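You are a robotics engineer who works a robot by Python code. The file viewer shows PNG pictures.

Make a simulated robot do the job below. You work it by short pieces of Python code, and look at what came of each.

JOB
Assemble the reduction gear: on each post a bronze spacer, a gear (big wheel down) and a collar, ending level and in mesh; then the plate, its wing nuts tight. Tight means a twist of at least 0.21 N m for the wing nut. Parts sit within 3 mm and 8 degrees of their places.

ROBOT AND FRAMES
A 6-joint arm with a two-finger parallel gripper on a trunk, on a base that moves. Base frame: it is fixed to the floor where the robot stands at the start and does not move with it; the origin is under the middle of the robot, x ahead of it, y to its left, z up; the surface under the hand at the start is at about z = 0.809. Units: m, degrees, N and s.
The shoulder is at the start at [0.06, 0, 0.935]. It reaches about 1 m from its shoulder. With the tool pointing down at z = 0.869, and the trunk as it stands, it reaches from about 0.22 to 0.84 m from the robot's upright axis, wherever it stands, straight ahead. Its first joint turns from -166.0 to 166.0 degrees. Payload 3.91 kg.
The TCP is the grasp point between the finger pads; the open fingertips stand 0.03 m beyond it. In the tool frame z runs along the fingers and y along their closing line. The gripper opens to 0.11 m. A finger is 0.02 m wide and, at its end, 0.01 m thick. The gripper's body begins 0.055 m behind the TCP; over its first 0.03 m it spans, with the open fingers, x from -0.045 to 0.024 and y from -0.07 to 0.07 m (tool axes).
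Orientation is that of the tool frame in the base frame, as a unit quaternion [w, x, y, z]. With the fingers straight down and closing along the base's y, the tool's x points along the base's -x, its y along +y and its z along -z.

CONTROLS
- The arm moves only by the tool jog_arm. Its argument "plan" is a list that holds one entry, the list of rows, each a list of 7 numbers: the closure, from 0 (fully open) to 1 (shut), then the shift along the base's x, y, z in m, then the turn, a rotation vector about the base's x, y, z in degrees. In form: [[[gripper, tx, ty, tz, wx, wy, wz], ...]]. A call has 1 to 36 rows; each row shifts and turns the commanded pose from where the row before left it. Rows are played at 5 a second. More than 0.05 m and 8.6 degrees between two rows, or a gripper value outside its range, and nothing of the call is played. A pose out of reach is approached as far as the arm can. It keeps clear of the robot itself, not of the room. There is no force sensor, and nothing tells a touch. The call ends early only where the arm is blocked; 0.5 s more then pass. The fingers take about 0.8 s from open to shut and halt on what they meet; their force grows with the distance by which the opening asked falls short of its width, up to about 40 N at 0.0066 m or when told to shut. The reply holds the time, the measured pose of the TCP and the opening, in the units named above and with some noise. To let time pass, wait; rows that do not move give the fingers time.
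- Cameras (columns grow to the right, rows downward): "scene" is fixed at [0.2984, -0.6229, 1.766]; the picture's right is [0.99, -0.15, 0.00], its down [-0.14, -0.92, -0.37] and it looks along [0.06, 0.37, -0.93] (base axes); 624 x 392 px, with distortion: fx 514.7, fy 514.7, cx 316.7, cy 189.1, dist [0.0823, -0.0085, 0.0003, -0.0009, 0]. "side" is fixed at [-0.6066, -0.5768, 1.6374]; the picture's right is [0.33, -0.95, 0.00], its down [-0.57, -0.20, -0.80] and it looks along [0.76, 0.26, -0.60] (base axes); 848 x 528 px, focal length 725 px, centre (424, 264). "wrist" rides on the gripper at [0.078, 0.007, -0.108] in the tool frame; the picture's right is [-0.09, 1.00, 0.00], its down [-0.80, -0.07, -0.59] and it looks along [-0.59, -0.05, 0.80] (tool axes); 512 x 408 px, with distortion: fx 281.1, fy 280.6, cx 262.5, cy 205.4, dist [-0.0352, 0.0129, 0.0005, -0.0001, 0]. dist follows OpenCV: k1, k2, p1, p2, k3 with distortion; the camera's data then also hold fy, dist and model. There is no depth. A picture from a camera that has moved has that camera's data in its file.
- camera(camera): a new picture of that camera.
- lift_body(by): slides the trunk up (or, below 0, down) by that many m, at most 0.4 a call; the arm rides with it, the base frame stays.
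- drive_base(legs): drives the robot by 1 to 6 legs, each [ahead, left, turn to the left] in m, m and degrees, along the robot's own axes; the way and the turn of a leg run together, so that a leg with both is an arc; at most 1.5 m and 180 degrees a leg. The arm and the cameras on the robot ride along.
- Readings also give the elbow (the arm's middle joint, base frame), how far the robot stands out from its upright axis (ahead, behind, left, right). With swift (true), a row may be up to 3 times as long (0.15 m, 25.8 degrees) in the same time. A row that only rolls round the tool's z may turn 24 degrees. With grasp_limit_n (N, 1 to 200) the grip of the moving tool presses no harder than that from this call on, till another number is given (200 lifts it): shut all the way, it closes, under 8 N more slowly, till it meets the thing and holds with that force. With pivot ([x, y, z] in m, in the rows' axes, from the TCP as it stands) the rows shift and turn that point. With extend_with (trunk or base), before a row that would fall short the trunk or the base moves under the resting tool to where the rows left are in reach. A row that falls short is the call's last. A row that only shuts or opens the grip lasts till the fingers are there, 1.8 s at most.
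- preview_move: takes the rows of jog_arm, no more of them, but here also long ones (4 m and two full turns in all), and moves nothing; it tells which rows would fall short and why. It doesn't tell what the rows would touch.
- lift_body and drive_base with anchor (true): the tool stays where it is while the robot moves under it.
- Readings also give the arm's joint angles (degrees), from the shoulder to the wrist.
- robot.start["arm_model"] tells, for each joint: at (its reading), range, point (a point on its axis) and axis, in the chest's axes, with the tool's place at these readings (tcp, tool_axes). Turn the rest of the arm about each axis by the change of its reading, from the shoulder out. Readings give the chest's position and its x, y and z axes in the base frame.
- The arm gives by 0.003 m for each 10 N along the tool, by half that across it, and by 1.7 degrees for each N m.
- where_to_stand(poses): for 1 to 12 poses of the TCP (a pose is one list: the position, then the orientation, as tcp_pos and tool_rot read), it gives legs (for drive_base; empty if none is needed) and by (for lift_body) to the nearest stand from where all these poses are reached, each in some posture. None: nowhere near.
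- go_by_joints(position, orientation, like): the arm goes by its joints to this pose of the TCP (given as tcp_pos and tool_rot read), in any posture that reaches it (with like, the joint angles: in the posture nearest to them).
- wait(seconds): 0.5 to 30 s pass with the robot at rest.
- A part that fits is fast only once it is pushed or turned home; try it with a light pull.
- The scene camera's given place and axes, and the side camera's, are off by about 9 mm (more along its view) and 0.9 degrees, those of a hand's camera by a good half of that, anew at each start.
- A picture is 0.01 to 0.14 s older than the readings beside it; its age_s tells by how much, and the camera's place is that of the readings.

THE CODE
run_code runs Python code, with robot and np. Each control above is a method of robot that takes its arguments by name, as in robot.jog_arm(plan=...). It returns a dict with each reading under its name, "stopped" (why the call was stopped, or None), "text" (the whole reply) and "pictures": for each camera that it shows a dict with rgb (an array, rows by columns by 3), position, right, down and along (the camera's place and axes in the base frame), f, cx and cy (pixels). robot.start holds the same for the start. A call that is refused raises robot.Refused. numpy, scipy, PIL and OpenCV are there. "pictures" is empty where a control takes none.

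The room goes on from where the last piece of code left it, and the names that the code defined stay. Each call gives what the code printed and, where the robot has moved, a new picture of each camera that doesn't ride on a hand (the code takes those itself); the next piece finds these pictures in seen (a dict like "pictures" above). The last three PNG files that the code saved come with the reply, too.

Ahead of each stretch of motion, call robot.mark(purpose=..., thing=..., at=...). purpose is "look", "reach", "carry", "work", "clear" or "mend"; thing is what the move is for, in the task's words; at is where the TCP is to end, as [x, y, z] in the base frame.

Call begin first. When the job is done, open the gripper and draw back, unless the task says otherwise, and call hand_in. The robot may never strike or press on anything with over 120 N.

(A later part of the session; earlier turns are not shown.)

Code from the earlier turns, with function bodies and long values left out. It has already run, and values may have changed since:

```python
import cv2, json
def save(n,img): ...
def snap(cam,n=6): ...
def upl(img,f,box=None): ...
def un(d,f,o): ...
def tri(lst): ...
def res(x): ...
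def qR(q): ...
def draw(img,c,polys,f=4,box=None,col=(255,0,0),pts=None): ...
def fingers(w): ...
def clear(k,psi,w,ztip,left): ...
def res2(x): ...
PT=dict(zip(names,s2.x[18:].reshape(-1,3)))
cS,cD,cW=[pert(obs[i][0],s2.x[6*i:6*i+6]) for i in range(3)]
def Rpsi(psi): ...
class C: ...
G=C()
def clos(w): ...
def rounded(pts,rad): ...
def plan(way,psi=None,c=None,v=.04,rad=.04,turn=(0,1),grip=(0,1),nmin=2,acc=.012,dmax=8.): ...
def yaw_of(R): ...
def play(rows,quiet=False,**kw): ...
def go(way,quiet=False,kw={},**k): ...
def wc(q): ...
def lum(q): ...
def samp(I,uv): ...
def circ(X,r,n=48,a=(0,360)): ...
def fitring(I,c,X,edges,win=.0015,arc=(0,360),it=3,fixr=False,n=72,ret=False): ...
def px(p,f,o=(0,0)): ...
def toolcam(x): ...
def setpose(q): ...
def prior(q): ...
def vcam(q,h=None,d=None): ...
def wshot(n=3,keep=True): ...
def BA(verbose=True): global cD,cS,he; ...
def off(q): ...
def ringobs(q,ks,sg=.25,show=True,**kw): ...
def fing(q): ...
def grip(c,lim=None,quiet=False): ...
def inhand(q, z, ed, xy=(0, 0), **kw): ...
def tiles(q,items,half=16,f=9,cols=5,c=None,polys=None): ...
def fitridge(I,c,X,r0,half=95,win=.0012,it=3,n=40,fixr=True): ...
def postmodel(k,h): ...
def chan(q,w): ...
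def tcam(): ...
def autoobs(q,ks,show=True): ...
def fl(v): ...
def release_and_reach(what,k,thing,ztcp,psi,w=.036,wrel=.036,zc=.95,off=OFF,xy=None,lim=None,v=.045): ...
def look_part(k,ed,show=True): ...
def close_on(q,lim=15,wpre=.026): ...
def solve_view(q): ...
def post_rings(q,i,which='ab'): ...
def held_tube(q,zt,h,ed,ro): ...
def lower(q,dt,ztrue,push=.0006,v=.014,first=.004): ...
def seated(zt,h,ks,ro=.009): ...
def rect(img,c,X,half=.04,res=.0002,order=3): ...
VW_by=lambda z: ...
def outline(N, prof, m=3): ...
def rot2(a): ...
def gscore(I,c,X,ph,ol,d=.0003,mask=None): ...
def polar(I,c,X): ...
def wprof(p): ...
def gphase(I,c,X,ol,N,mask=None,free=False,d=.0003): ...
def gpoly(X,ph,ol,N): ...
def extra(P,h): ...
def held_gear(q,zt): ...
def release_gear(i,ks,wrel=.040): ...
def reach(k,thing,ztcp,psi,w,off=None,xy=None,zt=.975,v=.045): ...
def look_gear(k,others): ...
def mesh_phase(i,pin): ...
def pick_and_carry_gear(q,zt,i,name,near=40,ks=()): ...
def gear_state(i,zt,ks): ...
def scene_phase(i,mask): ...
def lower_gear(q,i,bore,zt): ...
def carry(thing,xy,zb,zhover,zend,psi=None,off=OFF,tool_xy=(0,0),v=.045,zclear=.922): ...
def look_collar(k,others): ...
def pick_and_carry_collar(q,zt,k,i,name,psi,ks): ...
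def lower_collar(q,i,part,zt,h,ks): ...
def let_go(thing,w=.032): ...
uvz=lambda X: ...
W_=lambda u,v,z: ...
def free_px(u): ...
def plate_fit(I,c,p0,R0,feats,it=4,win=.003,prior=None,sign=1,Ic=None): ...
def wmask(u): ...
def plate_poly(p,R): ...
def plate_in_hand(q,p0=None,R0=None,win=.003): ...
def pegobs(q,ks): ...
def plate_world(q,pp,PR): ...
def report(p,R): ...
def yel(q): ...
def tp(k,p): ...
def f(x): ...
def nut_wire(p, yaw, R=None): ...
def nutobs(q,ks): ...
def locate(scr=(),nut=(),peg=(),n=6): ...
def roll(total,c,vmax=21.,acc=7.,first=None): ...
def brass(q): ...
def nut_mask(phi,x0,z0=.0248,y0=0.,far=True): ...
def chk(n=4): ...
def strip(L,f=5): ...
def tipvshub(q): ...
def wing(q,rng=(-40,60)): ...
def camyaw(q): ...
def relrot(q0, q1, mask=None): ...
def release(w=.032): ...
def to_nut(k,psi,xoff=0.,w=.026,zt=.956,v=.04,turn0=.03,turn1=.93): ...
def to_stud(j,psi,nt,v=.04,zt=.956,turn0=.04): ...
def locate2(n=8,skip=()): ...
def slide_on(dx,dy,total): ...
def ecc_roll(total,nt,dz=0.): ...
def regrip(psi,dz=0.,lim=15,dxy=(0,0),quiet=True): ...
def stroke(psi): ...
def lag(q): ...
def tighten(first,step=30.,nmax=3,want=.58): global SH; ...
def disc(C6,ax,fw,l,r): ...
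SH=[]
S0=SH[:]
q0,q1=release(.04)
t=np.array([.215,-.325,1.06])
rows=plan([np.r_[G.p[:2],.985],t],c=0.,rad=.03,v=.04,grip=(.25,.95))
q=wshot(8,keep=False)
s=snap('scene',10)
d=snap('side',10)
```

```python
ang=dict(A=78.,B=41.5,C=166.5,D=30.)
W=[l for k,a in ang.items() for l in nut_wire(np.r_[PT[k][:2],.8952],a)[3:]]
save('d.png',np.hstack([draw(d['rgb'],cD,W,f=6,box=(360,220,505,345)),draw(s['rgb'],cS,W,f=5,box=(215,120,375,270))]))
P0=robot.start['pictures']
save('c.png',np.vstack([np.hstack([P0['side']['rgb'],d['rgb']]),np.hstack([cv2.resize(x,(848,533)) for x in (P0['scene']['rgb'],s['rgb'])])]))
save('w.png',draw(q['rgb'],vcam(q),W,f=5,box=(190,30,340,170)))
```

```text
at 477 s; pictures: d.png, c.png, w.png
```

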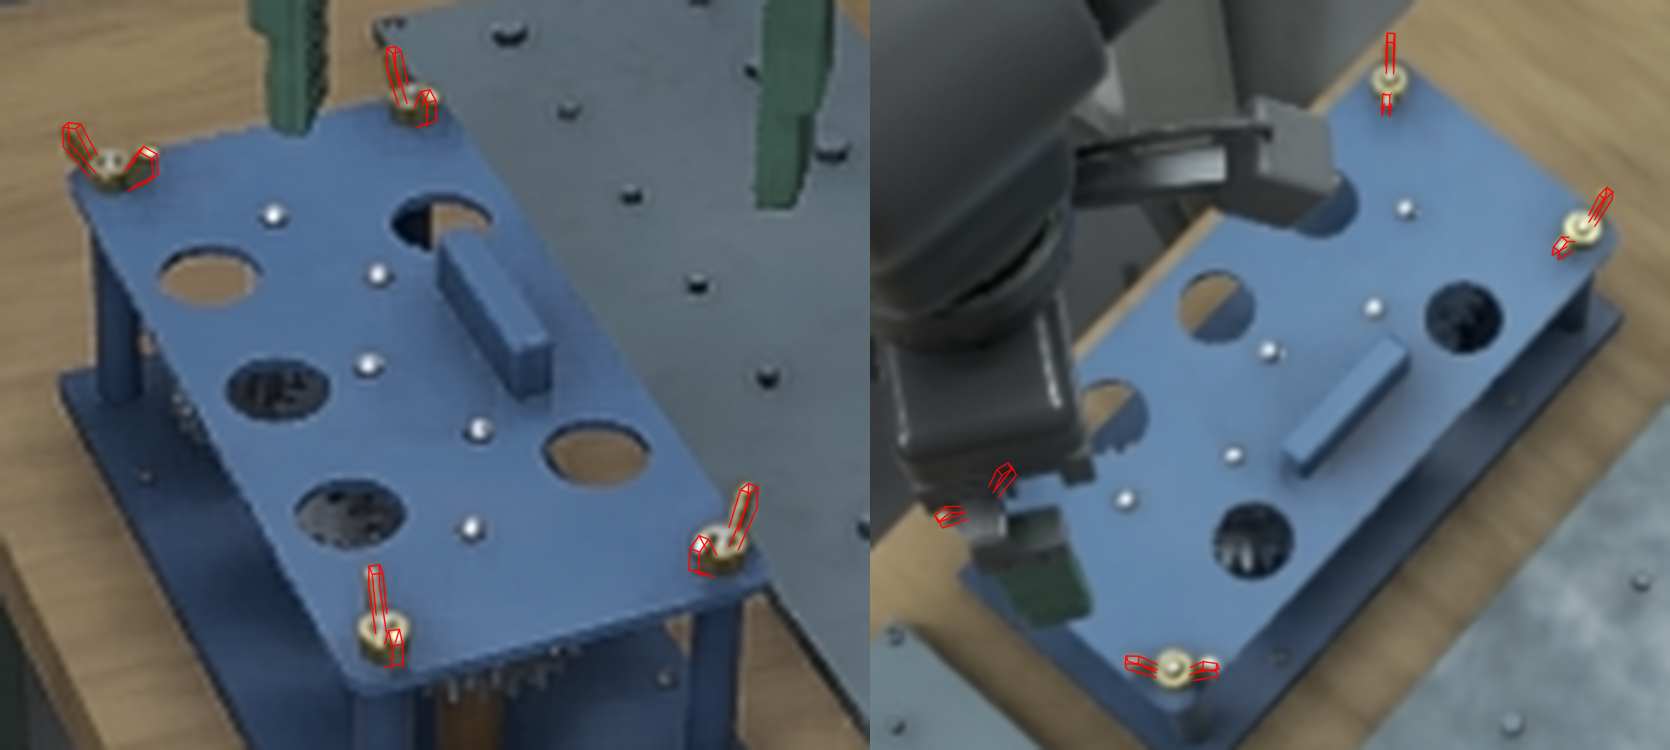

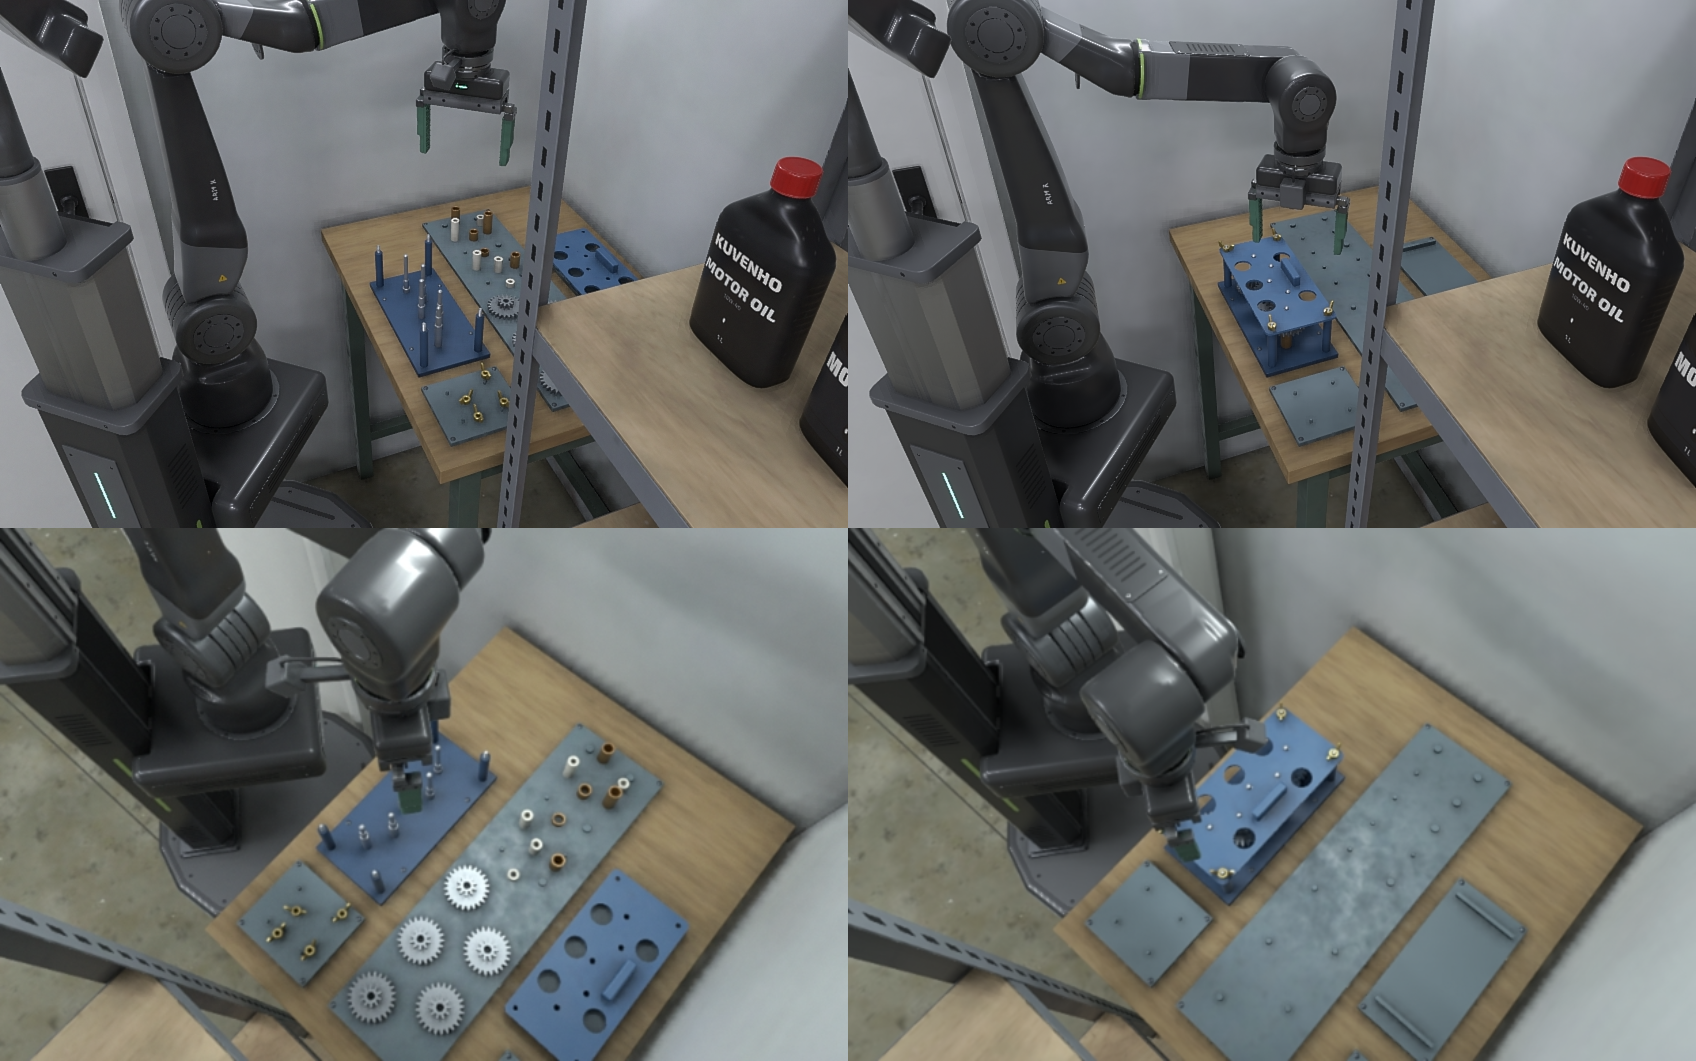

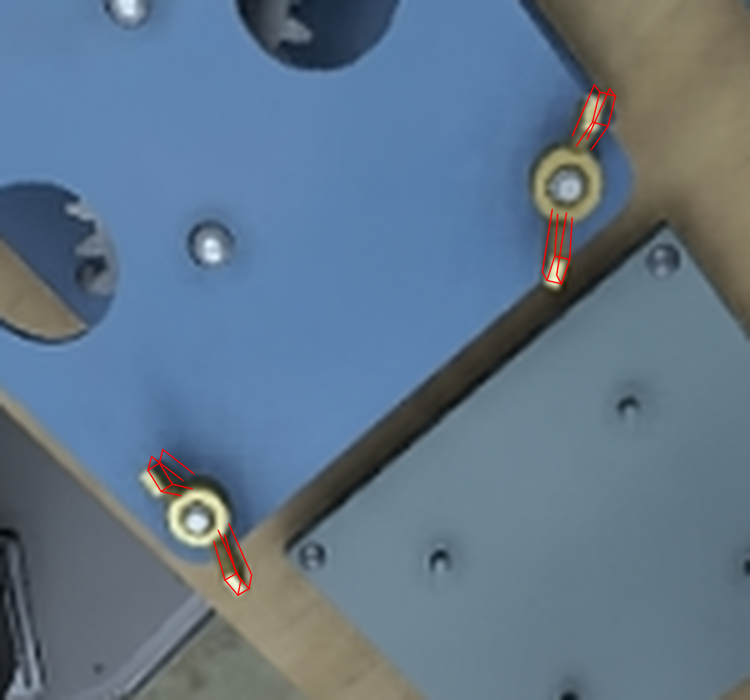

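Request:
hand_in()

```text
Handed in.
```

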